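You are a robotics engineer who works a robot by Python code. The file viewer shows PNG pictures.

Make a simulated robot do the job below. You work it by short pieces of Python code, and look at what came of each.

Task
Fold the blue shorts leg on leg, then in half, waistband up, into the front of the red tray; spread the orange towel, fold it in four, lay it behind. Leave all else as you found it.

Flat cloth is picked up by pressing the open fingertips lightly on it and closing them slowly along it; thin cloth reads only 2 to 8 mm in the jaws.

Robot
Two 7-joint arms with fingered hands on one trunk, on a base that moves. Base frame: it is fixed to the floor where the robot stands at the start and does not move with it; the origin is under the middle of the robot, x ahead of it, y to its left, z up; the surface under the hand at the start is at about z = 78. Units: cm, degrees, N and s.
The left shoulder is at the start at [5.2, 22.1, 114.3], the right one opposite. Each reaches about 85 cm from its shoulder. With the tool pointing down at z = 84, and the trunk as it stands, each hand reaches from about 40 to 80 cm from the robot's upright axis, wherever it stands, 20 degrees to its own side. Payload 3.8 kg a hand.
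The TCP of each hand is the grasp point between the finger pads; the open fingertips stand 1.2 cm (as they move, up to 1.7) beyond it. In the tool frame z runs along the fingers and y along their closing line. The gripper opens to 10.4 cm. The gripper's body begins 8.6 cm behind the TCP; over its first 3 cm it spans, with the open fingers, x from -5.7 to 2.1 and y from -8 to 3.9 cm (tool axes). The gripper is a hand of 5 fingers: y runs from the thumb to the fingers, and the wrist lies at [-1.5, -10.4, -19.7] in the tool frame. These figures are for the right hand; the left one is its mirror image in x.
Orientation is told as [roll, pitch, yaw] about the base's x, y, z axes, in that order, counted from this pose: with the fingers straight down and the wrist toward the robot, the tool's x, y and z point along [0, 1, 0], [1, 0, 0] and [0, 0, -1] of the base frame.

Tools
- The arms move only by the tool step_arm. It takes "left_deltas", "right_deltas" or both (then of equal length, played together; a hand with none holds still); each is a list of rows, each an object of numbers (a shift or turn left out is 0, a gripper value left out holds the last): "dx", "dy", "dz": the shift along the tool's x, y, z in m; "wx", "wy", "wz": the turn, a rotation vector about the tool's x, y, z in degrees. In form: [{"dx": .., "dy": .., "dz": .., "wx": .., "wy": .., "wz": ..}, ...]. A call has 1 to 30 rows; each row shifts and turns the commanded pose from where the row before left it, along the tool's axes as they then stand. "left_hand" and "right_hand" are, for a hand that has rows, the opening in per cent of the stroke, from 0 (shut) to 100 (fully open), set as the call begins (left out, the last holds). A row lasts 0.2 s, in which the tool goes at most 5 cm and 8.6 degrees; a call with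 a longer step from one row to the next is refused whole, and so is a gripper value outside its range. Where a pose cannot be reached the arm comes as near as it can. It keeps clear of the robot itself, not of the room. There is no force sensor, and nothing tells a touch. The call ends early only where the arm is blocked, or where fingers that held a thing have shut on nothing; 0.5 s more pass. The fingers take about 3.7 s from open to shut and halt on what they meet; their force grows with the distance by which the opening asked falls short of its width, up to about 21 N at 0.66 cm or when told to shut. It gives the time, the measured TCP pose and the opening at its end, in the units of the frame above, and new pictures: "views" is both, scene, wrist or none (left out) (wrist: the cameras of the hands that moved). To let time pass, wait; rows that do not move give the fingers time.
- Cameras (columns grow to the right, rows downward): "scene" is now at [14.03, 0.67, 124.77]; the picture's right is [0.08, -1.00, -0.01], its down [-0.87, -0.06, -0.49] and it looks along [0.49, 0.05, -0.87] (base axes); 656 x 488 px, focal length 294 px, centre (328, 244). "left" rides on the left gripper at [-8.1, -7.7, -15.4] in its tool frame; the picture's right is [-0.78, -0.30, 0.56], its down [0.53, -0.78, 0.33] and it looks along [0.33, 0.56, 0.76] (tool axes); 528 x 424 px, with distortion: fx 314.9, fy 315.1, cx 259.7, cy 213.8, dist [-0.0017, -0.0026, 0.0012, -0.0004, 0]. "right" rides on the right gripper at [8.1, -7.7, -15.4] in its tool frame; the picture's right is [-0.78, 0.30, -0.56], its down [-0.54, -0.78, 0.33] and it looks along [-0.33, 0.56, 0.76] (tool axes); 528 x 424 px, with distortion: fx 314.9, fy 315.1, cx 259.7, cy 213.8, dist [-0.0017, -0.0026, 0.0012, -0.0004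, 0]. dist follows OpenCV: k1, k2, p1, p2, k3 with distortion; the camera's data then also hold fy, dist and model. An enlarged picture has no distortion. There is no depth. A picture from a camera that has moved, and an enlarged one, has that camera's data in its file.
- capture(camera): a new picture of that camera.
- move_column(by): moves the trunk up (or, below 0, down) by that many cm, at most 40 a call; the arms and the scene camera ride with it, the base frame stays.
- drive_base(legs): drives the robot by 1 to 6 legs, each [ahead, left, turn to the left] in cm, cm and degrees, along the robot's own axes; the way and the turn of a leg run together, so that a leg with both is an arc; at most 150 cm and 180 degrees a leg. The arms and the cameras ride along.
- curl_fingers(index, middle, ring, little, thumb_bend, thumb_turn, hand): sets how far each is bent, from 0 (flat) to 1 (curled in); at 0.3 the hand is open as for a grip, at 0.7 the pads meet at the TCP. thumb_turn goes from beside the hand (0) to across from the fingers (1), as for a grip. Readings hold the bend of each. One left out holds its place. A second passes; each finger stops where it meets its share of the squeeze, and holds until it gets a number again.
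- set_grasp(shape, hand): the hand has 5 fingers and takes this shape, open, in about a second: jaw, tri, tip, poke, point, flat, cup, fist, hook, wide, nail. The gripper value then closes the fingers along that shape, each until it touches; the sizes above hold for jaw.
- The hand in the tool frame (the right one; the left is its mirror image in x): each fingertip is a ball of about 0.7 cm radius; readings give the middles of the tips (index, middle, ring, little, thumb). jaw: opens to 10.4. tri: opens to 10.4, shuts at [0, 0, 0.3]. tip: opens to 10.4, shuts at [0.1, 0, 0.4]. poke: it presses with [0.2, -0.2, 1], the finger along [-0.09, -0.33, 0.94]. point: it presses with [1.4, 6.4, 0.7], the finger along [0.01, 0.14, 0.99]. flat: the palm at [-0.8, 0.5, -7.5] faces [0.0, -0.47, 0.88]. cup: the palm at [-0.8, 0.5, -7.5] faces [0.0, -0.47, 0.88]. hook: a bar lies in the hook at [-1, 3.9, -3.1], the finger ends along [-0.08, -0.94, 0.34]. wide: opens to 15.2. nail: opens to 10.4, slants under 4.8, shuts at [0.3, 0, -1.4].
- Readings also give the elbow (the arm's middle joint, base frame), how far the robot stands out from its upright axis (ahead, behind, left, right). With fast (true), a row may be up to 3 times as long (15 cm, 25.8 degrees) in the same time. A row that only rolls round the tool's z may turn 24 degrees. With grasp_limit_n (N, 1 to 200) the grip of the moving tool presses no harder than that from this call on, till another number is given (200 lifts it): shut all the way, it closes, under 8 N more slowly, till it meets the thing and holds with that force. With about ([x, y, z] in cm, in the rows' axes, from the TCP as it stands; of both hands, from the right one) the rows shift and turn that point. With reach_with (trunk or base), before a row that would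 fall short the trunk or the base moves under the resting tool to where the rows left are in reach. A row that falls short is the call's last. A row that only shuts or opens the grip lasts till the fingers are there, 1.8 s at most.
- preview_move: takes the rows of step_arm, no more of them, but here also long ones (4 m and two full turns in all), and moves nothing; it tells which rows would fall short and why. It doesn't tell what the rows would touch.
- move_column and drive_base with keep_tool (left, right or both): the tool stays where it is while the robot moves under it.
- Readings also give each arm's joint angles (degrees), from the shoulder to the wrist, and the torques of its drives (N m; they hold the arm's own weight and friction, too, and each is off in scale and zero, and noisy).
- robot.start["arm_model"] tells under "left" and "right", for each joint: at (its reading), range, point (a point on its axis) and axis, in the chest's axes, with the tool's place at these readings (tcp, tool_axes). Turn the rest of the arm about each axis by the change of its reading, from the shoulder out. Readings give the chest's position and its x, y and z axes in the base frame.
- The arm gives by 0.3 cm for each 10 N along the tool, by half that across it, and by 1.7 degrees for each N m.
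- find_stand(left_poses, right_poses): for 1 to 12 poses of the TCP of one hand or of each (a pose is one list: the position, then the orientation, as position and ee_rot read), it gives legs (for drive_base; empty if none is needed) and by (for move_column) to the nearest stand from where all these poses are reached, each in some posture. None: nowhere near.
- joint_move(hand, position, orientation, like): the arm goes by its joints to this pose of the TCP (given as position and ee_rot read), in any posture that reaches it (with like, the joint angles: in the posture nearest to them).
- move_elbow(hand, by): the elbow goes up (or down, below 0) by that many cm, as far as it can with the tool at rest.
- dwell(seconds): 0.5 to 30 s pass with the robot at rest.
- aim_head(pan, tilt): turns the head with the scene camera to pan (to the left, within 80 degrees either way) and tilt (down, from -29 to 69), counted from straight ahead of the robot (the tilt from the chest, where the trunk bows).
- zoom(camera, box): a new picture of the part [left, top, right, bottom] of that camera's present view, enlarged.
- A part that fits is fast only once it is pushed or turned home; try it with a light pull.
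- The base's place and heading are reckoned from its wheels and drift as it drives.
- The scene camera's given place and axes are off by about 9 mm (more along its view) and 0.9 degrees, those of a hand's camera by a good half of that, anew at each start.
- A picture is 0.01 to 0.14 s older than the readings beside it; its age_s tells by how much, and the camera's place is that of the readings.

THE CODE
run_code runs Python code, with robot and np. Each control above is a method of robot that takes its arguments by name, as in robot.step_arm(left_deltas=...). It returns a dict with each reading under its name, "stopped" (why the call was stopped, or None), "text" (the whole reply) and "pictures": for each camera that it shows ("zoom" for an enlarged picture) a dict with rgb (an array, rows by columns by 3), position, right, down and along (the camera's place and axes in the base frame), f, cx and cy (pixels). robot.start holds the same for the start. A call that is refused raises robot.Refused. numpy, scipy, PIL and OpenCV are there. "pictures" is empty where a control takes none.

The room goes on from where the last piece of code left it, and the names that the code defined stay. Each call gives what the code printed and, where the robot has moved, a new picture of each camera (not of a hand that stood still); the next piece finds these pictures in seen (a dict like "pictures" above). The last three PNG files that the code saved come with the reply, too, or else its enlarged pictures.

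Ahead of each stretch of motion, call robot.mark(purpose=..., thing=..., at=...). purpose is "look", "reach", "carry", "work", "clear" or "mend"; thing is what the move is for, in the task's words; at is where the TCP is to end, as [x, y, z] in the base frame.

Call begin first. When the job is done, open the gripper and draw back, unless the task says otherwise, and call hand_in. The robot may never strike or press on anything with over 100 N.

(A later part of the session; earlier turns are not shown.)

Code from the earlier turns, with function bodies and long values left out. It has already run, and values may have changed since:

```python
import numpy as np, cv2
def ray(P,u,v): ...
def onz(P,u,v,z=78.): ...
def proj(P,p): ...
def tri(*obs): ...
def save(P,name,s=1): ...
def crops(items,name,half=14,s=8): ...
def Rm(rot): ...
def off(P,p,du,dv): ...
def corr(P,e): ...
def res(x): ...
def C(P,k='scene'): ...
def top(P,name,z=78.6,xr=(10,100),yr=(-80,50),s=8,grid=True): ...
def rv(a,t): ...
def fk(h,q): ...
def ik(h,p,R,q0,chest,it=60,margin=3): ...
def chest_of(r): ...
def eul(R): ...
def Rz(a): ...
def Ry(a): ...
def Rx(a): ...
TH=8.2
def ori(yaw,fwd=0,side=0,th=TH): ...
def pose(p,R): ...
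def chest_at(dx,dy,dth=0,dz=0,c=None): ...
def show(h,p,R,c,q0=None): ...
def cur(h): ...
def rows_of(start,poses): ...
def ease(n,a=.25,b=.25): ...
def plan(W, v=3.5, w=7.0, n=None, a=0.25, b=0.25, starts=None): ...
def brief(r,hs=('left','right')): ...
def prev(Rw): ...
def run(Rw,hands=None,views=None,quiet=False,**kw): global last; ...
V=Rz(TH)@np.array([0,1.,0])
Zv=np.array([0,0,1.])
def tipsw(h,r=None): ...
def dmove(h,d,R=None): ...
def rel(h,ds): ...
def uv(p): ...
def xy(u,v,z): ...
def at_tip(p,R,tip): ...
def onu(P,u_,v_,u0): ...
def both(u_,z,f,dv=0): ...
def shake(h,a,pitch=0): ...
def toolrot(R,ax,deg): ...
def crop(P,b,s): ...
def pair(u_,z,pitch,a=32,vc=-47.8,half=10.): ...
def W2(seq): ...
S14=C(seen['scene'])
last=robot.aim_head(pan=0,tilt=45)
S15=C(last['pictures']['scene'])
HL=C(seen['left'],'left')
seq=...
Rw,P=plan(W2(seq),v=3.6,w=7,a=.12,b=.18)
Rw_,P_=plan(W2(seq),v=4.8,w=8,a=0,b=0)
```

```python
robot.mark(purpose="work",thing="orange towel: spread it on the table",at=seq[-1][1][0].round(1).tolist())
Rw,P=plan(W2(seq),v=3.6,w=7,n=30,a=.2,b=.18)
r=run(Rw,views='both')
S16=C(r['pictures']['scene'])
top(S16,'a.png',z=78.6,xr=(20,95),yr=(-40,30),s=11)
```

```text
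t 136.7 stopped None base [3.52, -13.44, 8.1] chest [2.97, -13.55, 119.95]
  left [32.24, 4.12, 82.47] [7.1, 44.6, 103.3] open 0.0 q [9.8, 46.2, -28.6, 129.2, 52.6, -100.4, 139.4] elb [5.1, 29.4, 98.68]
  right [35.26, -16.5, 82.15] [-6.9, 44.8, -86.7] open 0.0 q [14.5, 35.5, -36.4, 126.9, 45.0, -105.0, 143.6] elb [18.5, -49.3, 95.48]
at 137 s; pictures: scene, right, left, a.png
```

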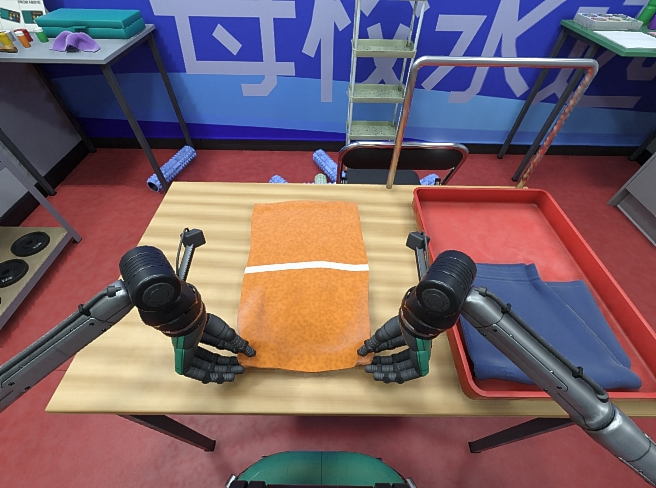

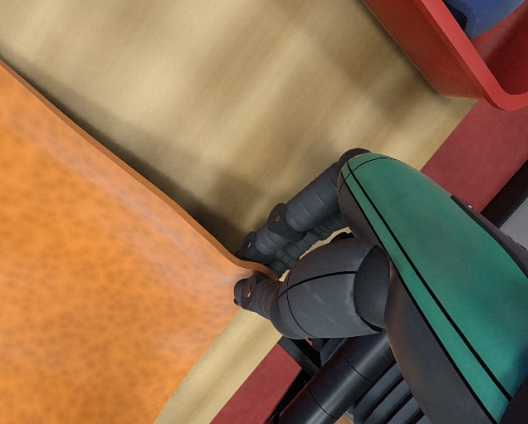

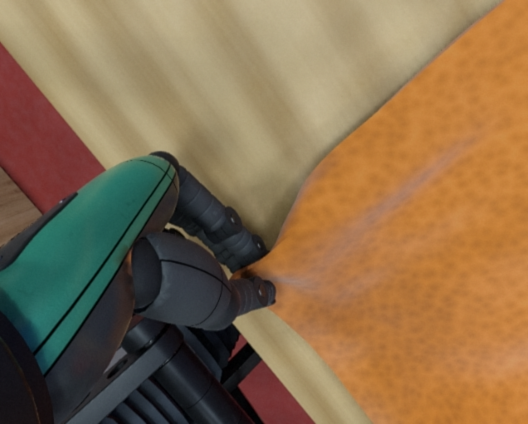

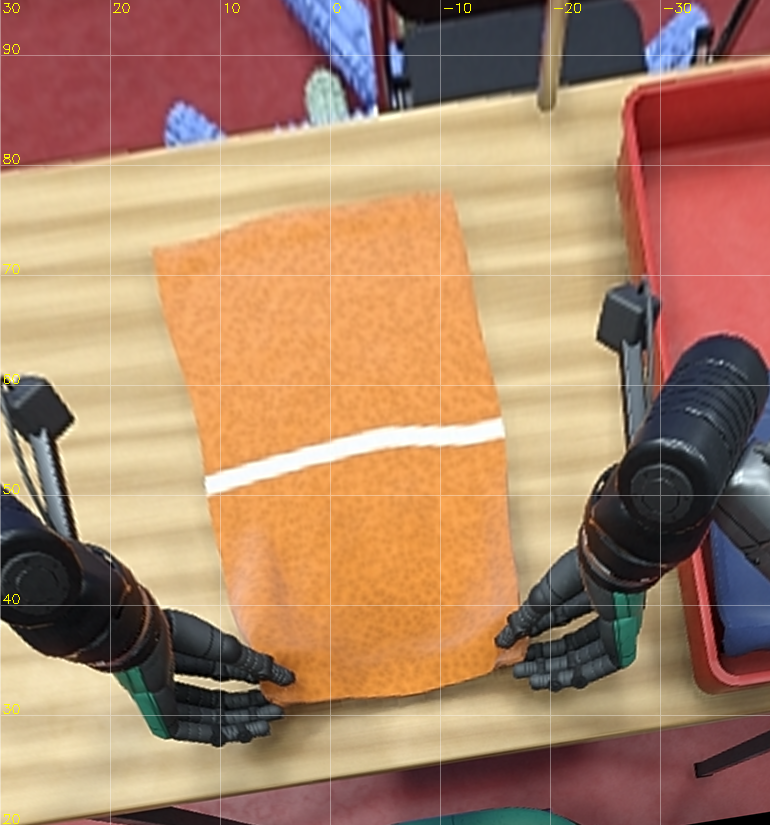

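```python
save(robot.zoom(camera='scene',box=[200,250,410,400])['pictures']['zoom'],'a.png',1.5)
```

```text
at 137 s; pictures: a.png
```

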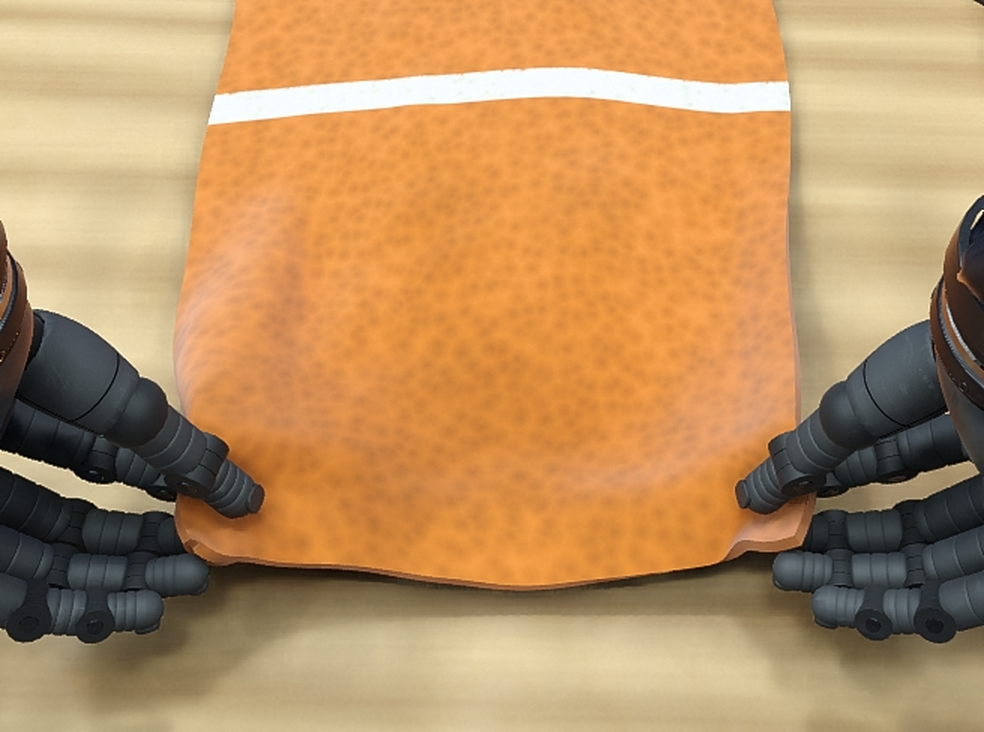

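```python
seq=[pair(2.6,81.2,92,45,-8,11.2)]
Rw1,P=plan(W2(seq),n=3)
r=run(Rw1)
robot.mark(purpose="clear",thing="orange towel, spread",at=xy(4,-24,84).round(1).tolist())
s1=pair(2.6,81.3,92,45,-8,12.6);s2=pair(2.8,82.3,92,42,-8,16.3);s3=pair(6,88,88,28,-8,16.5)
RwA,P=plan(W2([s1]),n=4,a=.5,b=0)
RwB,P=plan(W2([s2,s3]),v=1.8,w=6,a=.2,b=.3,starts={'left':s1[0],'right':s1[1]})
Rw={h:RwA[h]+RwB[h] for h in RwA};prev(Rw)
r=run(Rw,hands={'left':25,'right':25},views='scene')
S17=C(r['pictures']['scene'])
top(S17,'a.png',z=78.6,xr=(20,95),yr=(-40,30),s=11)
```

```text
t 137.8 stopped None base [3.52, -13.44, 8.1] chest [2.97, -13.55, 119.95]
  left [31.8, 4.84, 81.19] [2.8, 45.2, 100.1] open 0.0 q [5.1, 49.1, -27.4, 130.6, 49.8, -94.5, 137.8] elb [3.31, 30.2, 99.51]
  right [34.95, -17.27, 80.97] [-2.8, 45.0, -83.8] open 0.0 q [11.0, 38.3, -36.3, 128.6, 41.9, -100.2, 142.7] elb [17.09, -50.81, 95.99]
12 rows: every row is in reach
left fingertips at the last pose, as now bent (base frame): [[35.0, 10.8, 87.6], [33.3, 10.8, 87.4], [31.6, 10.3, 88.0], [30.0, 10.8, 88.9], [34.4, 9.3, 88.3]]
right fingertips at the last pose, as now bent (base frame): [[39.9, -22.3, 87.0], [38.1, -22.6, 86.9], [36.3, -22.5, 87.6], [35.0, -23.5, 88.4], [38.8, -21.2, 87.7]]
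t 140.7 stopped None base [3.51, -13.44, 8.1] chest [2.97, -13.56, 119.95]
  left [34.41, 10.62, 88.06] [-2.5, 27.8, 97.1] open 2.66 q [25.5, 54.7, -35.6, 134.1, 51.3, -111.4, 144.9] elb [8.98, 32.72, 103.29]
  right [39.07, -22.17, 87.62] [2.3, 27.9, -80.8] open 2.56 q [34.9, 45.5, -48.0, 131.5, 49.0, -115.1, 152.9] elb [25.29, -52.19, 101.51]
at 141 s; pictures: scene, right, left, a.png
```

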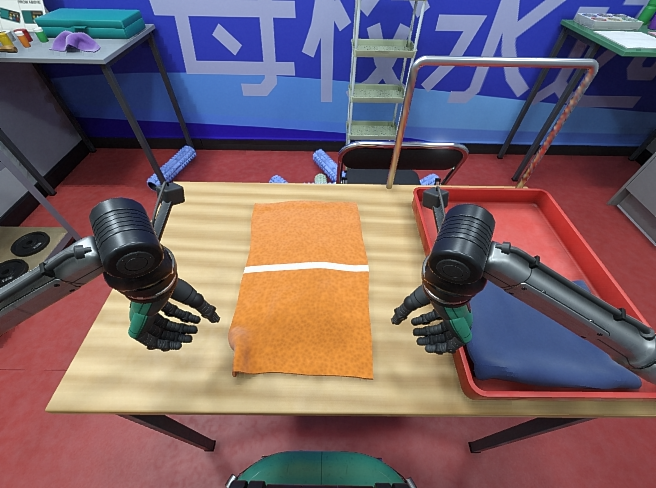

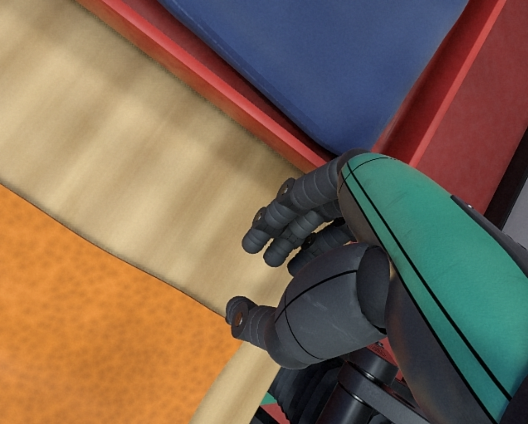

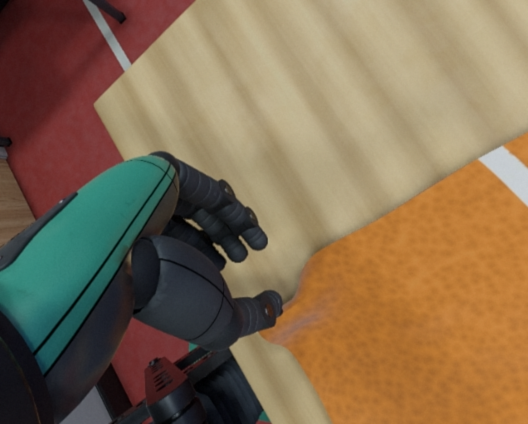

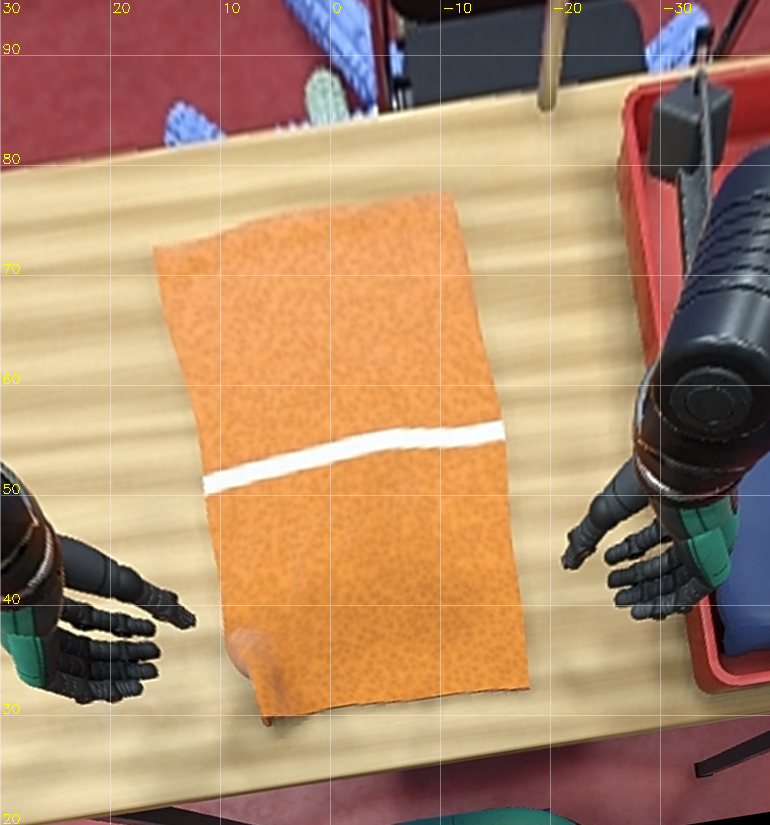

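```python
save(robot.zoom(camera='scene',box=[205,310,305,385])['pictures']['zoom'],'a.png')
save(robot.zoom(camera='left',box=[220,230,400,375])['pictures']['zoom'],'b.png')
def outline(P,z=78.6):
    im=top(P,None,z=z,xr=(15,95),yr=(-75,35),s=10,grid=False);hsv=cv2.cvtColor(im,cv2.COLOR_RGB2HSV)
    m=((hsv[...,0]>=8)&(hsv[...,0]<=18)&(hsv[...,1]>135)&(hsv[...,2]>120))|((hsv[...,1]<30)&(hsv[...,2]>225))
    m=cv2.morphologyEx(m.astype('u1'),cv2.MORPH_CLOSE,np.ones((7,7)));m=cv2.morphologyEx(m,cv2.MORPH_OPEN,np.ones((5,5)))
    c=max(cv2.findContours(m,cv2.RETR_EXTERNAL,cv2.CHAIN_APPROX_NONE)[0],key=cv2.contourArea)
    ap=cv2.approxPolyDP(c,4,True)[:,0]
    return np.array([uv([95-b/10,35-a/10,z])[:2] for a,b in ap]).round(1),cv2.contourArea(c)/100
o,A=outline(S17);print(o.tolist(),A)
for q in((245,269.5),(300,265.5),(330,265.5),(368,268)): print(uv(onz(S17,*q,78.6)).round(1))
```

```text
[[44.8, -18.5], [45.4, -15.5], [44.9, -9.1], [45.5, -6.7], [44.9, -4.1], [45.5, -1.8], [43.7, 5.3], [43.8, 8.3], [37.8, 8.3], [28.1, 6.8], [9.0, 7.1], [8.3, 4.5], [7.5, 4.8], [7.5, 5.8], [4.9, 5.1], [0.6, 4.9], [0.1, -19.5], [24.0, -20.6], [39.9, -19.5]] 1188.355
[22.6  7.  78.6]
[24.  -5.2 78.6]
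[ 24.1 -11.9  78.6]
[ 23.7 -20.5  78.6]
at 141 s; pictures: a.png, b.png
```

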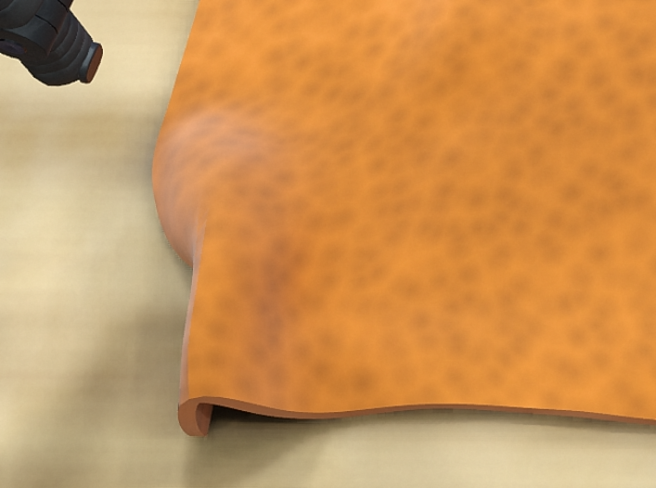

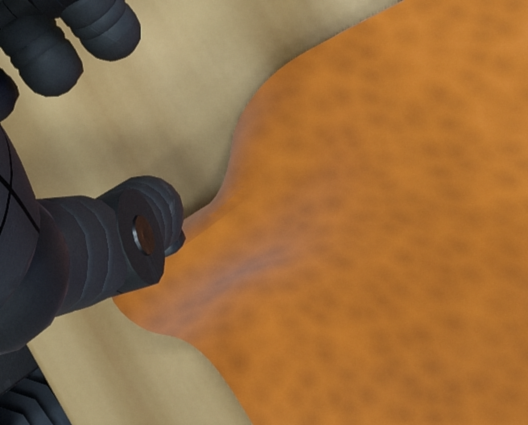

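```python
save(robot.zoom(camera='scene',box=[240,180,375,280])['pictures']['zoom'],'a.png',1.5)
```

```text
at 141 s; pictures: a.png
```

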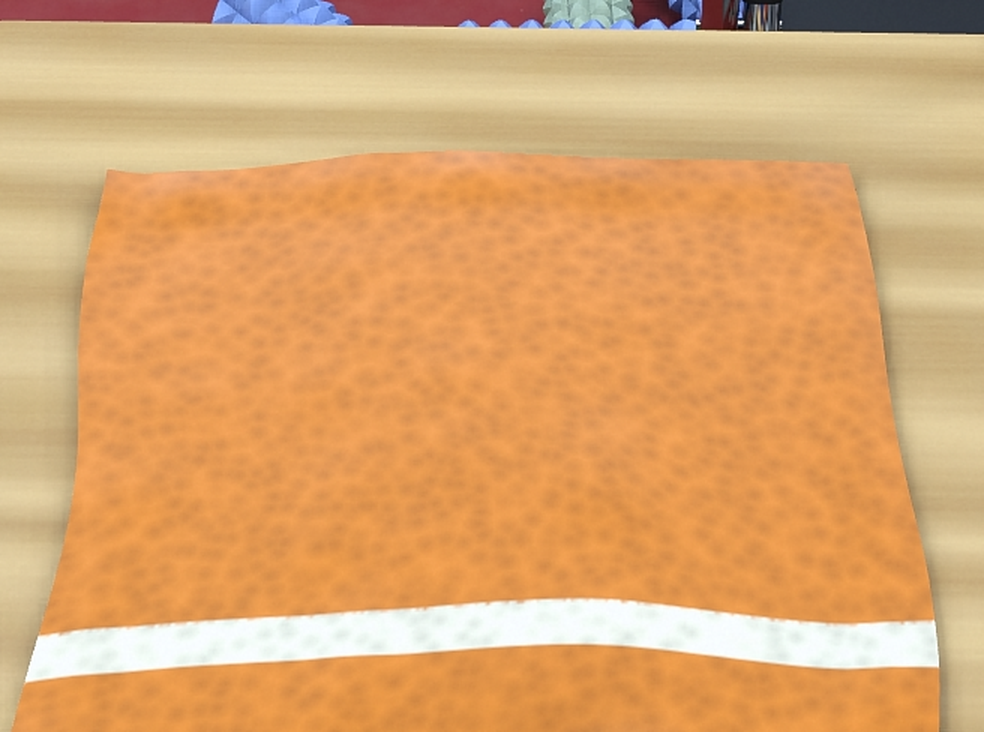

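```python
def duo(cu,cv,z,psi,half,f=1.2,tilt=6,toe=4,dzr=0):
    c=xy(cu,cv,z);side=Rz(psi)@V
    return (c+side*half,ori(-toe,f,-tilt,th=TH+psi)),(c-side*half+Zv*dzr,ori(toe,f,tilt,th=TH+psi))
g=duo(22.45,-6.75,79.55,2.5,9.95,dzr=-.35)
hv=duo(22.45,-6.75,82.5,2.5,9.95,dzr=-.35)
robot.mark(purpose="reach",thing="orange towel at its half line",at=g[1][0].round(1).tolist())
mid=((xy(15,7,88),ori(40,0,-10)),(xy(15,-21,88),ori(-40,0,10)))
RwA,PA=plan(W2([mid,hv]),v=3.5,w=7.8,a=.15,b=.1)
RwB,PB=plan(W2([g]),v=1,a=0,b=.6,starts={'left':hv[0],'right':hv[1]})
Rw={h:RwA[h]+RwB[h] for h in RwA};prev(Rw)
r=run(Rw,hands={'left':62,'right':62},views='both')
for h in('left','right'):print(r[h+'_fingertips'],r[h+'_joint torques'],[uv(t).round(1).tolist() for t in tipsw(h)])
```

```text
19 rows: every row is in reach
left fingertips at the last pose, as now bent (base frame): [[53.0, 7.2, 79.2], [52.8, 8.8, 79.0], [52.7, 10.5, 79.3], [52.6, 12.1, 80.4], [48.9, 7.3, 79.1]]
right fingertips at the last pose, as now bent (base frame): [[56.4, -10.8, 78.9], [56.9, -12.4, 78.7], [57.4, -14.1, 78.9], [57.9, -15.6, 80.0], [52.6, -12.4, 78.8]]
t 144.9 stopped None base [3.52, -13.44, 8.1] chest [2.94, -13.57, 119.91]
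  left [50.97, 7.47, 79.64] [-6.2, -1.3, 6.8] open 6.4 q [43.9, 48.8, -64.7, 107.5, 24.6, -58.1, 63.8] elb [15.0, 30.91, 103.79]
  right [54.7, -11.93, 79.24] [5.8, -1.4, 14.7] open 6.31 q [59.5, 38.3, -82.8, 100.7, 25.5, -57.7, 71.4] elb [32.41, -47.71, 105.4]
[[-0.59, 3.93, 0.44], [1.1, 3.86, 0.39], [2.7, 3.91, 0.06], [4.09, 3.7, -1.16], [0.0, -3.98, 0.34]] [10.02, 3.18, 6.13, 3.09, -0.1, 0.2, -0.01] [[25.9, 2.3, 79.4], [25.9, 4.0, 79.2], [26.0, 5.6, 79.4], [25.8, 7.2, 80.4], [18.0, 3.1, 79.2]]
[[0.61, 3.85, 0.45], [-1.1, 3.98, 0.41], [-2.75, 4.0, 0.04], [-4.25, 4.1, -1.14], [-0.02, -3.95, 0.3]] [10.18, 2.73, 3.33, 3.09, -0.19, 0.28, 0.05] [[26.7, -15.6, 78.9], [27.0, -17.3, 78.8], [27.2, -18.9, 79.0], [27.5, -20.5, 80.0], [19.0, -17.1, 78.8]]
at 145 s; pictures: scene, right, left
```

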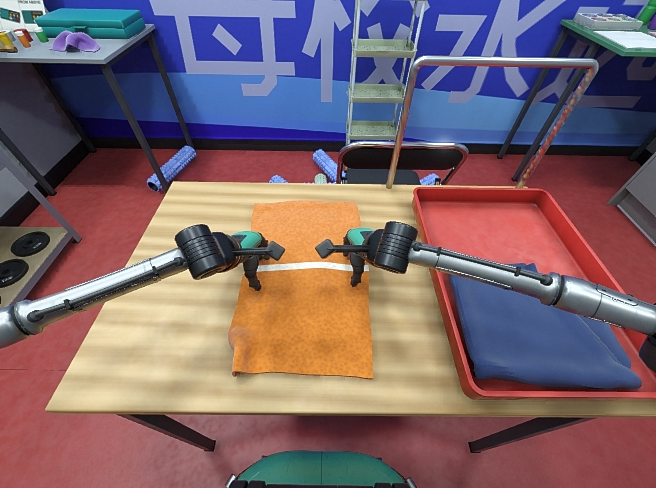

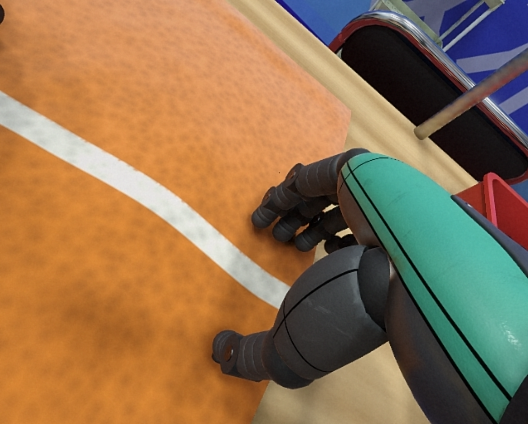

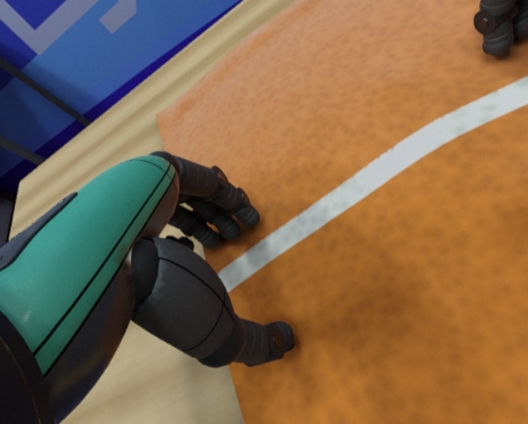

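```python
robot.mark(purpose="work",thing="orange towel: first fold",at=xy(22.5,-17,81).round(1).tolist())
r=run({'left':rel('left',[[0,0,-.25]]+[[0,0,0]]*9),'right':rel('right',[[0,0,-.3]]+[[0,0,0]]*9)},hands={'left':0,'right':0},views='both',grasp_limit_n=14)
for h in('left','right'):print(r[h+'_fingertips'],r[h+'_bend'],r[h+'_joint torques'])
o,A=outline(C(r['pictures']['scene']));print(o.tolist())
```

```text
t 147.3 stopped None base [3.52, -13.44, 8.1] chest [2.85, -13.58, 119.91]
  left [50.92, 7.45, 79.64] [-6.3, -1.4, 6.8] open 1.45 q [43.8, 48.8, -64.7, 107.4, 24.6, -58.0, 63.8] elb [15.0, 30.91, 103.79]
  right [54.6, -11.82, 79.22] [5.9, -1.5, 14.7] open 0.69 q [59.4, 38.2, -82.8, 100.7, 25.4, -57.6, 71.4] elb [32.4, -47.6, 105.4]
[[-0.69, 0.54, 0.4], [1.1, 0.98, 0.31], [2.69, 0.72, 0.13], [4.17, 4.31, -1.3], [0.02, -2.28, 0.27]] [0.7, 0.68, 0.7, 0.44, 0.59, 1.0] [8.29, 3.62, 4.66, 1.93, -0.12, -0.1, -0.06]
[[0.75, 0.51, 0.44], [-1.02, 0.93, 0.4], [-2.78, 0.52, 0.07], [-4.31, 1.31, -1.17], [0.11, -1.88, 0.4]] [0.7, 0.69, 0.7, 0.67, 0.64, 1.0] [8.51, 3.33, 2.02, 1.49, -0.12, 0.06, 0.1]
[[20.6, -19.8], [20.5, -16.3], [21.6, -15.7], [22.9, -16.0], [22.5, -11.5], [23.3, -8.6], [22.2, -8.3], [21.2, -3.9], [21.0, 2.6], [18.6, 2.9], [18.8, 5.5], [20.8, 6.6], [8.0, 7.6], [0.9, 7.0], [0.5, 5.9], [1.9, -2.7], [2.3, -20.3]]
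at 147 s; pictures: scene, right, left
```

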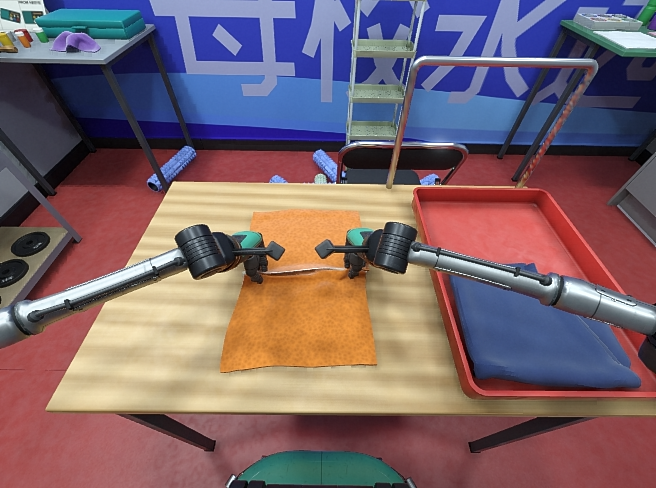

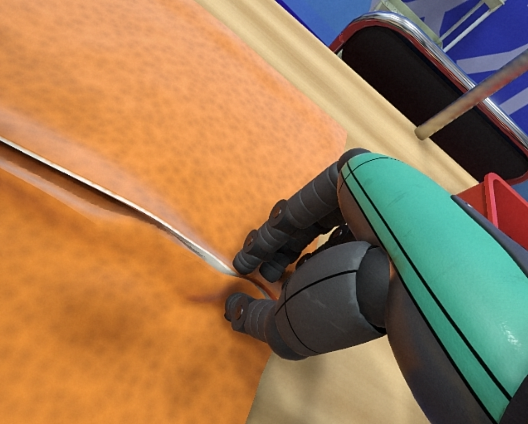

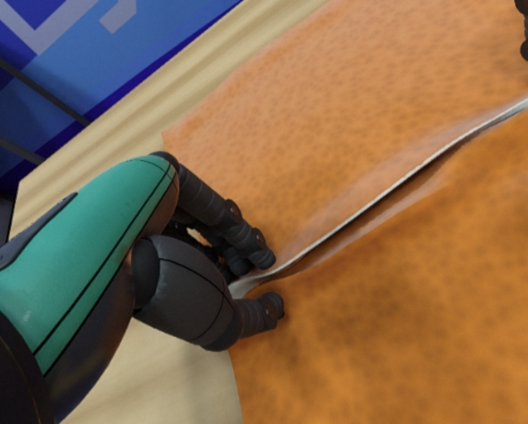

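```python
z=robot.zoom(camera='right',box=[130,180,330,340]);save(z['pictures']['zoom'],'a.png')
z=robot.zoom(camera='left',box=[200,180,400,340]);save(z['pictures']['zoom'],'b.png')
print(z['text'])
z=robot.zoom(camera='scene',box=[215,195,395,380]);save(z['pictures']['zoom'],'c.png',1.5)
```

```text
2.64 times; it has an f, cx and cy of its own
at 148 s; pictures: a.png, b.png, c.png
```

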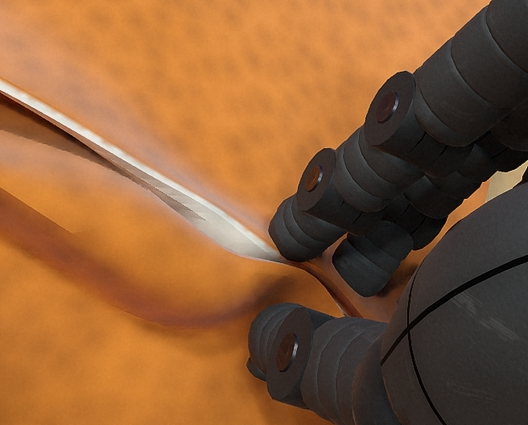

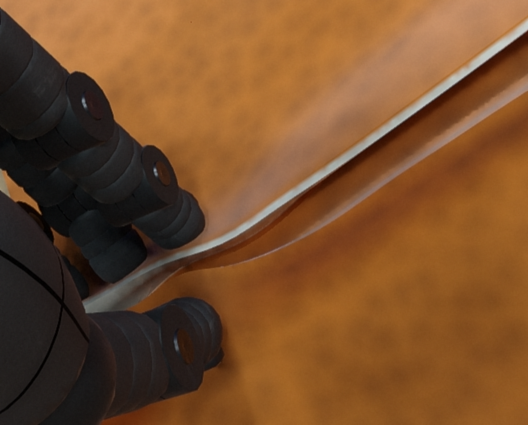

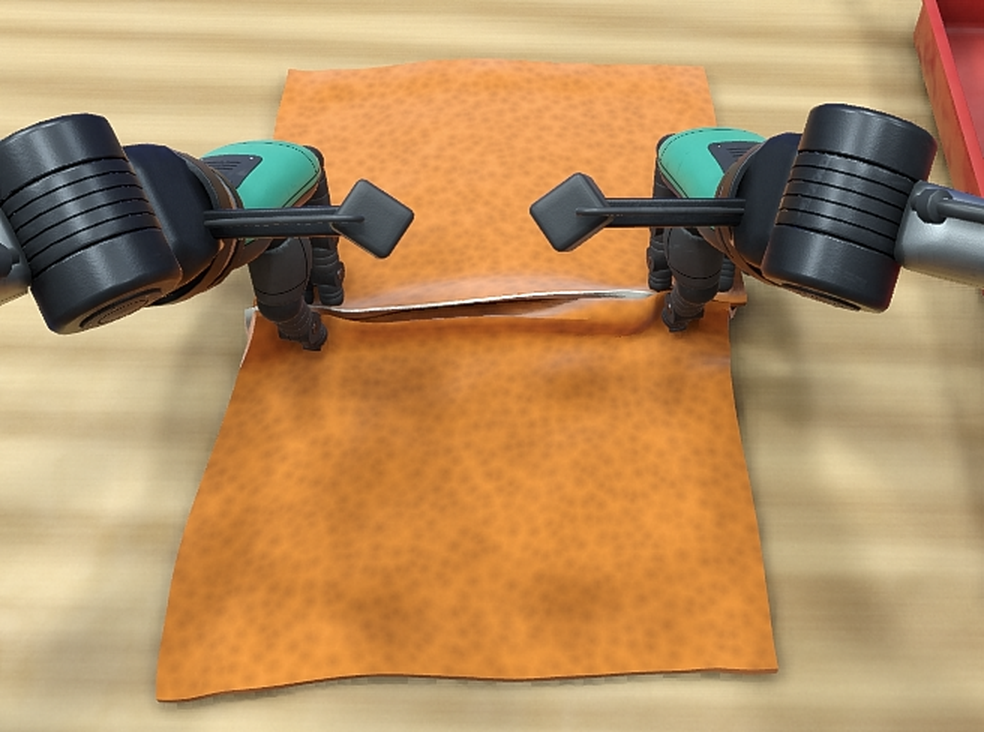

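```python
r=run({h:rel(h,[[0,0,.1],[0,0,.1],[0,0,0],[0,0,0]]) for h in('left','right')},hands={'left':0,'right':0},views='wrist',grasp_limit_n=200)
for h in('left','right'):print(r[h+'_fingertips'],r[h+'_bend'],r[h+'_joint torques'])
z=robot.zoom(camera='right',box=[130,180,330,340]);save(z['pictures']['zoom'],'a.png')
z=robot.zoom(camera='left',box=[200,180,400,340]);save(z['pictures']['zoom'],'b.png')
```

```text
t 149.2 stopped None base [3.52, -13.44, 8.1] chest [2.88, -13.55, 119.92]
  left [50.93, 7.43, 79.65] [-6.3, -1.3, 6.7] open 0.0 q [43.8, 48.8, -64.7, 107.5, 24.6, -58.1, 63.8] elb [15.0, 30.91, 103.79]
  right [54.65, -11.82, 79.32] [6.0, -1.6, 14.7] open 0.0 q [59.4, 38.4, -82.7, 100.9, 25.4, -57.6, 71.5] elb [32.4, -47.7, 105.39]
[[-0.51, 0.14, 0.44], [1.1, 0.05, 0.27], [2.73, -0.09, -0.01], [4.24, 3.9, -1.25], [-0.2, -1.62, 0.31]] [0.71, 0.72, 0.72, 0.47, 0.63, 1.0] [9.8, 4.64, 6.11, 2.44, -0.44, -0.14, -0.06]
[[0.62, 0.26, 0.44], [-1.11, 0.31, 0.46], [-2.79, -0.02, -0.01], [-4.23, 0.16, -1.33], [0.16, -1.47, 0.26]] [0.7, 0.71, 0.72, 0.72, 0.65, 1.0] [8.99, 3.82, 1.97, 1.55, -0.17, -0.36, -0.04]
at 149 s; pictures: scene, right, left, a.png, b.png
```

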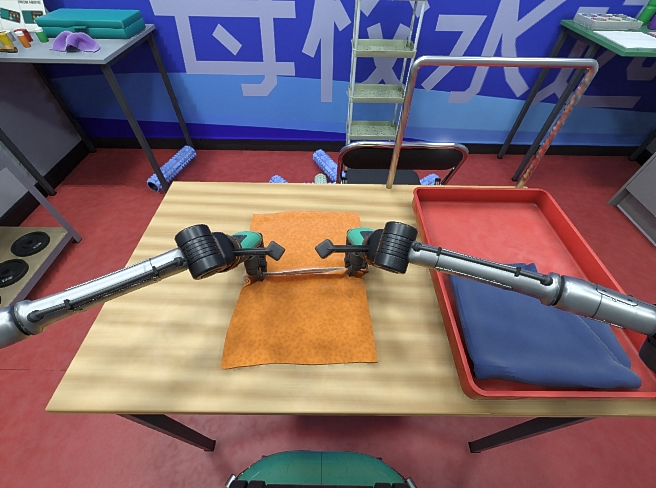

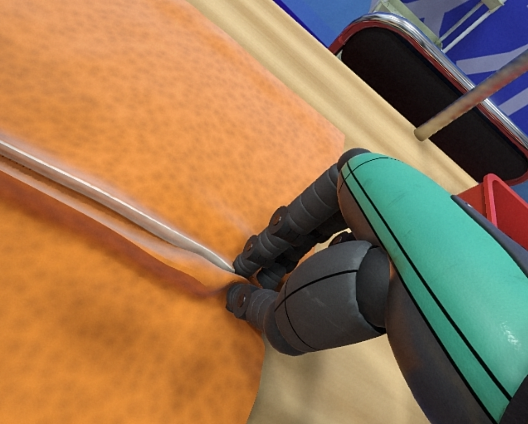

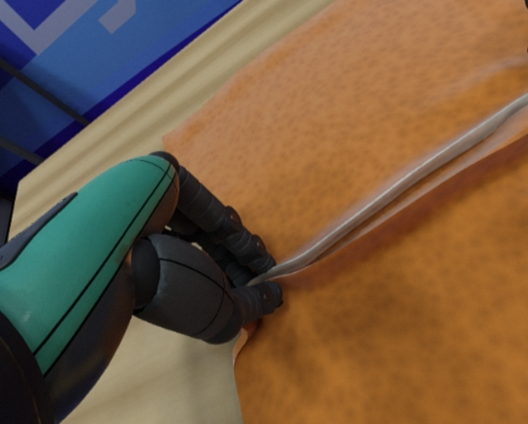

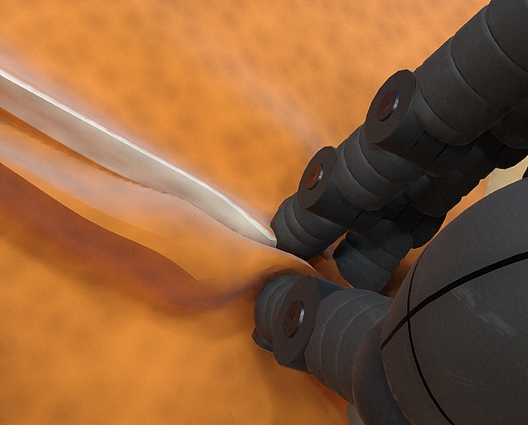

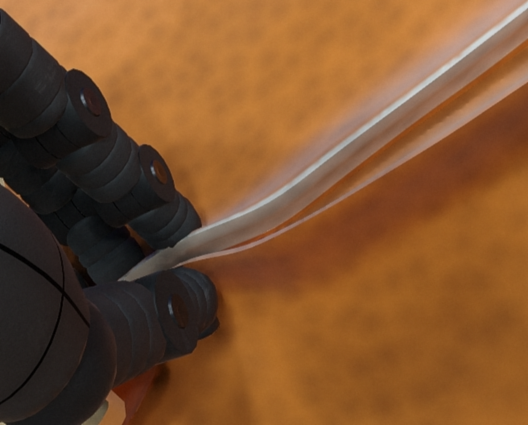

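```python
H=9.95
seq=[duo(22.45,-6.75,88,2.5,H),duo(23,-6,99.5,6,H,4),duo(28,.5,102.5,30,H,4),duo(33,6,100,45,H,2),duo(30,3,96.8,45,H,2),duo(23,-4,89.5,45,H,8),duo(15.8,-11.2,81.3,45,H,20)]
Rw,P=plan(W2(seq),v=2.6,w=5,a=.12,b=.15)
print(len(Rw['left']))
Rw_,P_=plan(W2(seq),v=4.5,w=8,a=0,b=0);prev(Rw_)
for h in P:
    q=last[h+'_joint angles']
    for p,R in P[h][::8]+[P[h][-1]]: q=show(h,p,R,chest_of(last),q)
```

```text
33
18 rows: right hand would fall short: row 11 (row 11: the arm is stretched; short by 0.8 cm and 2.0 degrees; another posture of the arm reaches the last pose; with reach_with the robot looks for a place from which the rows are in reach)
left fingertips at the last pose, as now bent (base frame): [[39.5, -1.5, 80.8], [38.1, -0.7, 80.7], [36.8, 0.2, 80.8], [37.6, 3.9, 83.2], [38.2, -2.7, 80.3]]
right fingertips at the last pose, as now bent (base frame): [[54.6, -12.9, 80.8], [56.0, -13.8, 80.7], [57.2, -15.1, 80.8], [58.3, -16.2, 82.0], [53.9, -14.6, 80.3]]
left [50.9  7.4 80.3] e 0.01 [ 44.  49. -64. 108.  25. -59.  64.] elbow [ 15.  31. 104.] wrist [40. 10. 99.]
left [50.8  8.1 98.5] e 0.01 [ 59.  53. -54. 123.  41. -80.  62.] elbow [ 17.  33. 109.] wrist [ 39.   9. 117.]
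left [ 52.6  16.7 101.5] e 0.0 [  63.   51.  -52.  115.   36. -100.   82.] elbow [ 19.  32. 110.] wrist [ 42.  11. 120.]
left [45.9  7.7 90.6] e 0.02 [  52.   42.  -67.  124.   14. -111.  104.] elbow [ 19.  29. 104.] wrist [ 35.   0. 109.]
left [38.9 -1.6 81.3] e 0.0 [  16.   16.  -65.  114.  -43. -111.   93.] elbow [ 9. 15. 92.] wrist [ 26. -12.  96.]
left [38.9 -1.6 81.3] e 0.0 [  16.   16.  -65.  114.  -43. -111.   93.] elbow [ 9. 15. 92.] wrist [ 26. -12.  96.]
right [ 54.7 -11.8  80. ] e 0.01 [ 60.  39. -82. 102.  26. -58.  71.] elbow [ 32. -48. 106.] wrist [ 45. -18.  99.]
right [ 55.4 -11.3  98.5] e 0.01 [ 76.  42. -73. 113.  45. -74.  63.] elbow [ 35. -49. 113.] wrist [ 45. -18. 117.]
right [ 67.7   3.7 101.5] e 0.0 [ 88.   2. -69.  43.  78. -58.  -4.] elbow [ 39. -29. 117.] wrist [ 63.  -7. 120.]
right [61.8 -4.2 90.6] e 0.01 [ 70.  27. -72.  78.  75. -47.  -3.] elbow [ 36. -42. 109.] wrist [ 58. -17. 109.]
right [ 54.9 -13.5  81.3] e 0.01 [ 51.  51. -73.  98.  72. -18.  -9.] elbow [ 28. -53. 106.] wrist [ 48. -29.  96.]
right [ 54.9 -13.5  81.3] e 0.01 [ 51.  51. -73.  98.  72. -18.  -9.] elbow [ 28. -53. 106.] wrist [ 48. -29.  96.]
at 149 s; pictures: scene
```

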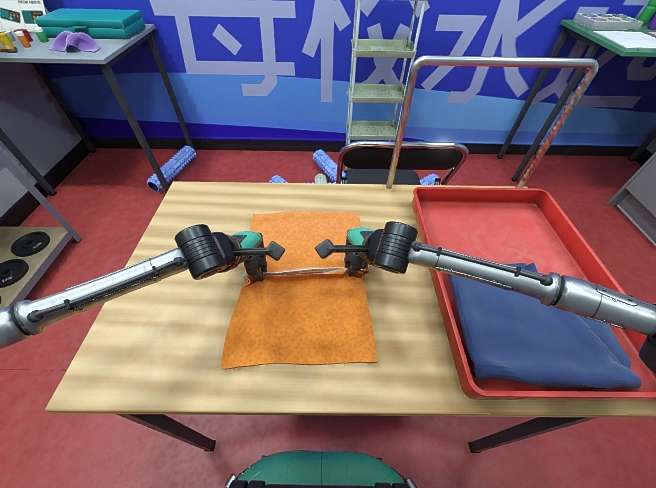

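```python
PS=42;e=np.array([np.cos(np.radians(PS)),np.sin(np.radians(PS))]);cen=np.array([23.5,-6.])
def al(d,z,f): return duo(*(cen+e*d),z,PS,H,f)
seq=[duo(22.45,-6.75,88,2.5,H),duo(23,-6.3,99.5,6,H,6),duo(29,-1.5,102.5,28,H,13),al(15,100,16),al(11,96.8,14),al(1.5,89.3,9),al(-8.8,81.2,4)]
Rw,P=plan(W2(seq),v=2.9,w=5,n=30,a=.12,b=.15)
print(len(Rw['left']));prev(Rw)
for h in P:
    q=last[h+'_joint angles']
    for p,R in P[h][::8]+[P[h][-1]]: q=show(h,p,R,chest_of(last),q)
```

```text
30
30 rows: every row is in reach
left fingertips at the last pose, as now bent (base frame): [[41.0, -1.7, 80.6], [39.7, -0.8, 80.5], [38.5, 0.3, 80.7], [39.9, 4.3, 82.0], [39.6, -2.8, 80.5]]
right fingertips at the last pose, as now bent (base frame): [[55.4, -13.9, 80.6], [56.8, -14.9, 80.4], [58.0, -16.1, 80.6], [59.3, -17.0, 81.8], [54.7, -15.6, 80.5]]
left [50.9  7.4 80.4] e 0.01 [ 44.  49. -64. 108.  25. -59.  64.] elbow [ 15.  31. 104.] wrist [ 40.  10. 100.]
left [50.9  8.1 99.8] e 0.0 [ 59.  53. -54. 125.  38. -83.  65.] elbow [ 17.  33. 109.] wrist [ 38.   9. 118.]
left [ 55.7  16.5 100.3] e 0.01 [  62.   45.  -57.  113.   17. -101.   85.] elbow [ 20.  30. 109.] wrist [ 43.   8. 116.]
left [44.9  3.6 86.6] e 0.01 [  47.   35.  -71.  121.    6. -109.  104.] elbow [ 19.  26. 101.] wrist [ 34.  -4. 104.]
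left [40.5 -1.7 81.2] e 0.01 [  41.   29.  -77.  119.    1. -110.  111.] elbow [18. 23. 98.] wrist [ 30.  -8. 100.]
right [ 54.7 -11.9  80.1] e 0.01 [ 60.  39. -82. 102.  26. -58.  71.] elbow [ 32. -48. 106.] wrist [ 45. -18.  99.]
right [ 55.9 -11.2  99.8] e 0.01 [ 77.  43. -73. 114.  45. -72.  62.] elbow [ 35. -49. 113.] wrist [ 45. -19. 118.]
right [ 70.9   3.7 100.3] e 0.0 [ 83.   7. -70.  47.  82. -43. -11.] elbow [ 39. -32. 115.] wrist [ 64. -10. 116.]
right [60.2 -9.2 86.6] e 0.02 [ 68.  37. -78.  86.  74. -39.   1.] elbow [ 34. -47. 109.] wrist [ 55. -22. 104.]
right [ 55.8 -14.4  81.2] e 0.01 [ 63.  46. -80.  93.  72. -36.   1.] elbow [ 32. -51. 108.] wrist [ 52. -26. 100.]
at 149 s; pictures: scene
```

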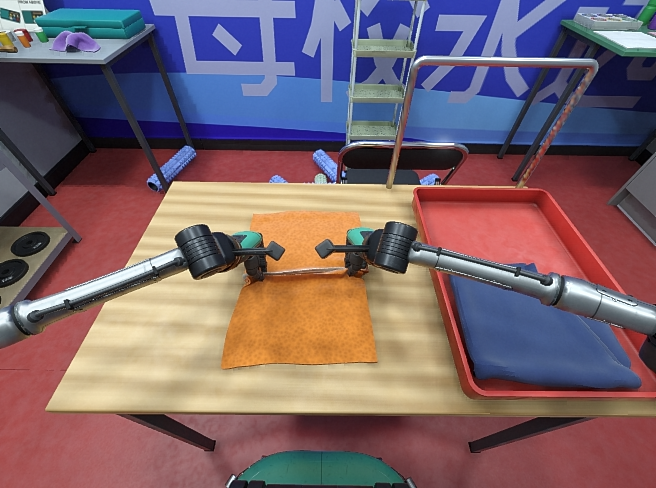

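```python
sA=[duo(22.45,-6.75,88,2.5,H),duo(23,-6.3,99.5,6,H,6),duo(29,-1.5,102.5,26,H,13),al(15,101.5,16)]
Rw,P=plan(W2(sA),v=2.6,w=5,a=.2,b=.35)
r=run(Rw,views='both')
```

```text
t 153.8 stopped None base [3.52, -13.44, 8.1] chest [2.99, -13.57, 119.99]
  left [55.8, 16.62, 101.28] [-5.0, -16.7, 47.9] open 0.0 q [63.1, 44.7, -58.0, 113.0, 16.5, -102.5, 85.6] elb [20.8, 30.32, 108.98]
  right [70.98, 3.86, 101.14] [5.5, -16.1, 52.5] open 0.0 q [82.2, 5.7, -64.9, 45.4, 80.2, -45.8, -13.7] elb [38.62, -31.0, 114.31]
at 154 s; pictures: scene, right, left
```

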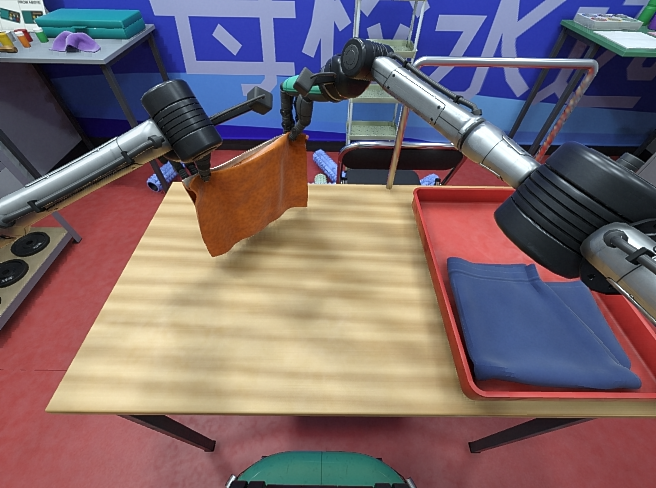

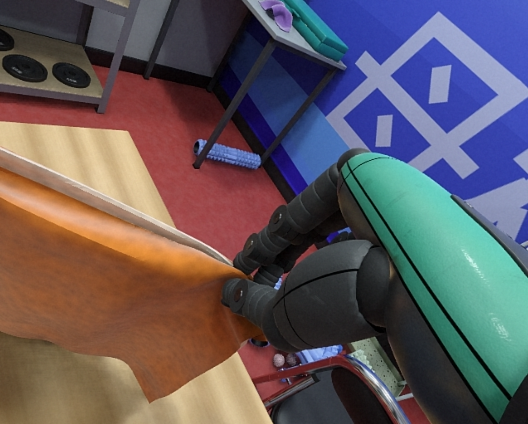

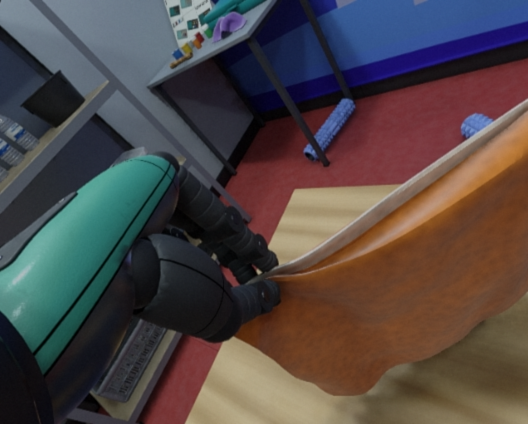

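```python
sB=[al(16.8,99.8,17),al(13.5,97,15),al(2,89.3,9),al(-9.8,81,4)]
Rw,P=plan(W2(sB),v=2.3,w=5,a=.2,b=.25)
prev(Rw)
r=run(Rw,views='both')
S18=C(r['pictures']['scene'])
save(robot.zoom(camera='scene',box=[200,200,420,365])['pictures']['zoom'],'a.png',1.5)
```

```text
19 rows: every row is in reach
left fingertips at the last pose, as now bent (base frame): [[40.4, -2.8, 80.8], [39.1, -1.6, 80.6], [37.7, -0.6, 80.7], [39.0, 3.3, 82.1], [38.7, -3.6, 80.7]]
right fingertips at the last pose, as now bent (base frame): [[55.1, -14.5, 80.6], [56.1, -15.7, 80.5], [57.6, -16.9, 80.7], [58.9, -17.7, 81.9], [54.1, -15.9, 80.7]]
t 161.0 stopped None base [3.52, -13.44, 8.1] chest [2.99, -13.57, 119.93]
  left [39.81, -2.54, 81.1] [-5.8, -4.6, 46.6] open 0.0 q [41.1, 28.0, -78.4, 118.9, 0.0, -111.2, 112.3] elb [18.4, 22.29, 97.89]
  right [55.3, -15.06, 81.04] [5.5, -4.8, 53.7] open 0.0 q [58.1, 47.2, -75.2, 95.4, 69.3, -37.5, 0.5] elb [30.61, -51.59, 106.9]
at 161 s; pictures: scene, right, left, a.png
```

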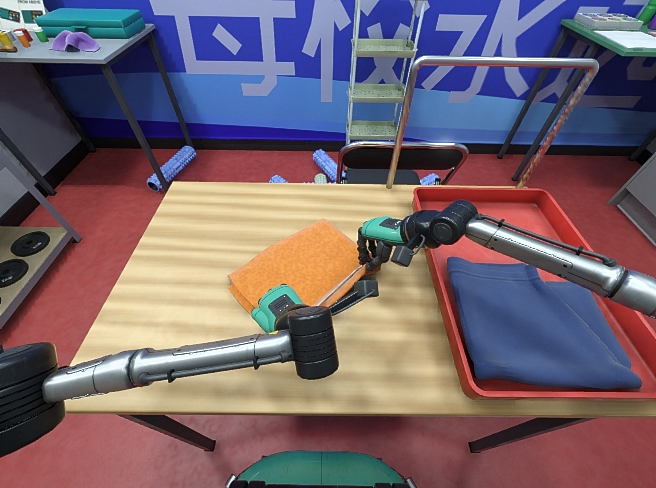

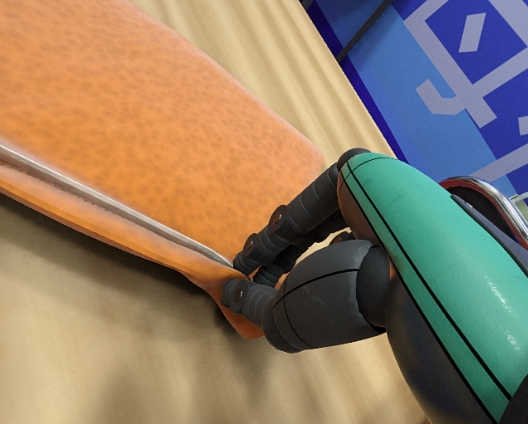

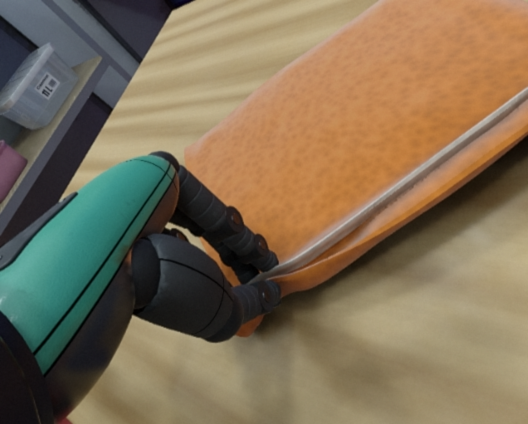

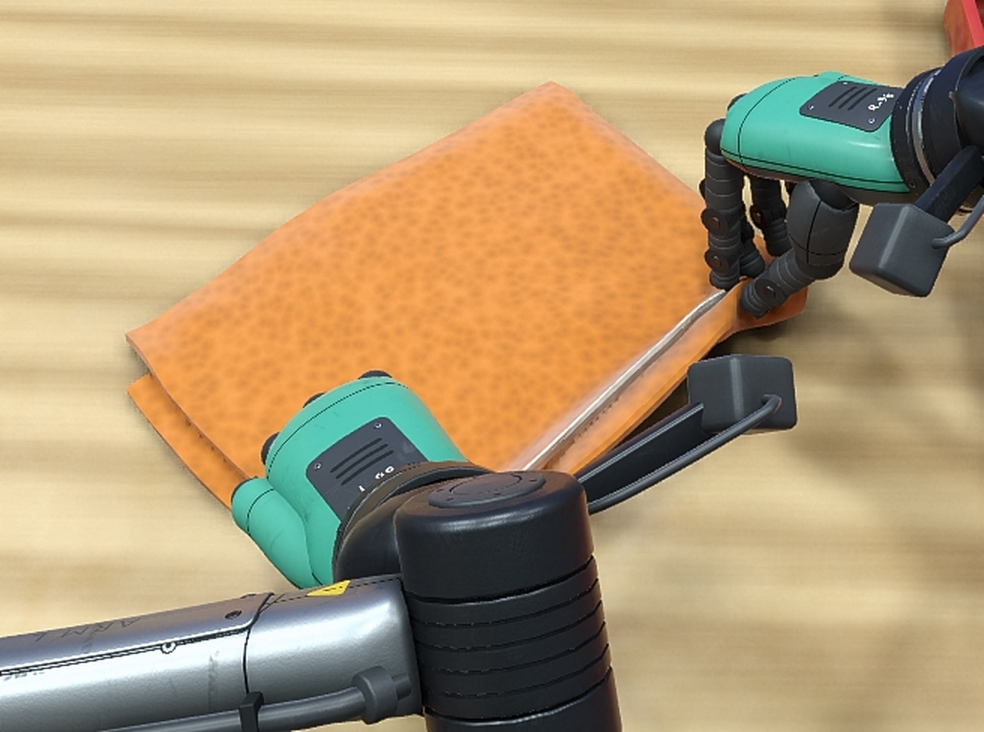

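```python
robot.mark(purpose="clear",thing="orange towel, folded once",at=al(-12,86,0)[1][0].round(1).tolist())
s1=al(-11.6,81.3,0);s2=al(-12.5,85,-3)
RwA,P=plan(W2([s1]),n=5,a=.4,b=0)
c2=cen-e*1
sq=[s2,duo(17,-10,88.5,18,10.3,0),duo(21,-7.5,89,-15,10.3,0,8,6),duo(*c2,87.5,-48,9.5,1.2,10,8)]
RwB,P=plan(W2(sq),v=3,w=7.5,a=.12,b=.25,starts={'left':s1[0],'right':s1[1]})
Rw={h:RwA[h]+RwB[h] for h in RwA};prev(Rw)
for h in P: show(h,*P[h][-1],chest_of(last),last[h+'_joint angles'])
```

```text
22 rows: every row is in reach
left fingertips at the last pose, as now bent (base frame): [[58.7, 4.7, 87.1], [59.7, 5.7, 86.8], [61.1, 7.1, 86.8], [65.0, 5.5, 87.9], [58.0, 6.4, 87.0]]
right fingertips at the last pose, as now bent (base frame): [[47.9, -9.2, 87.1], [46.8, -10.3, 86.9], [45.6, -11.9, 87.0], [44.9, -13.3, 88.1], [46.2, -8.3, 87.2]]
left [59.2  5.2 87.5] e 0.0 [ 73.  38. -78.  72. 103. -52. -31.] elbow [ 24.  28. 111.] wrist [ 55.  17. 106.]
right [47.  -9.4 87.5] e 0.01 [  52.   21.  -73.  113.   10. -112.  111.] elbow [ 32. -40. 101.] wrist [ 35.  -7. 106.]
at 161 s; pictures: scene
```

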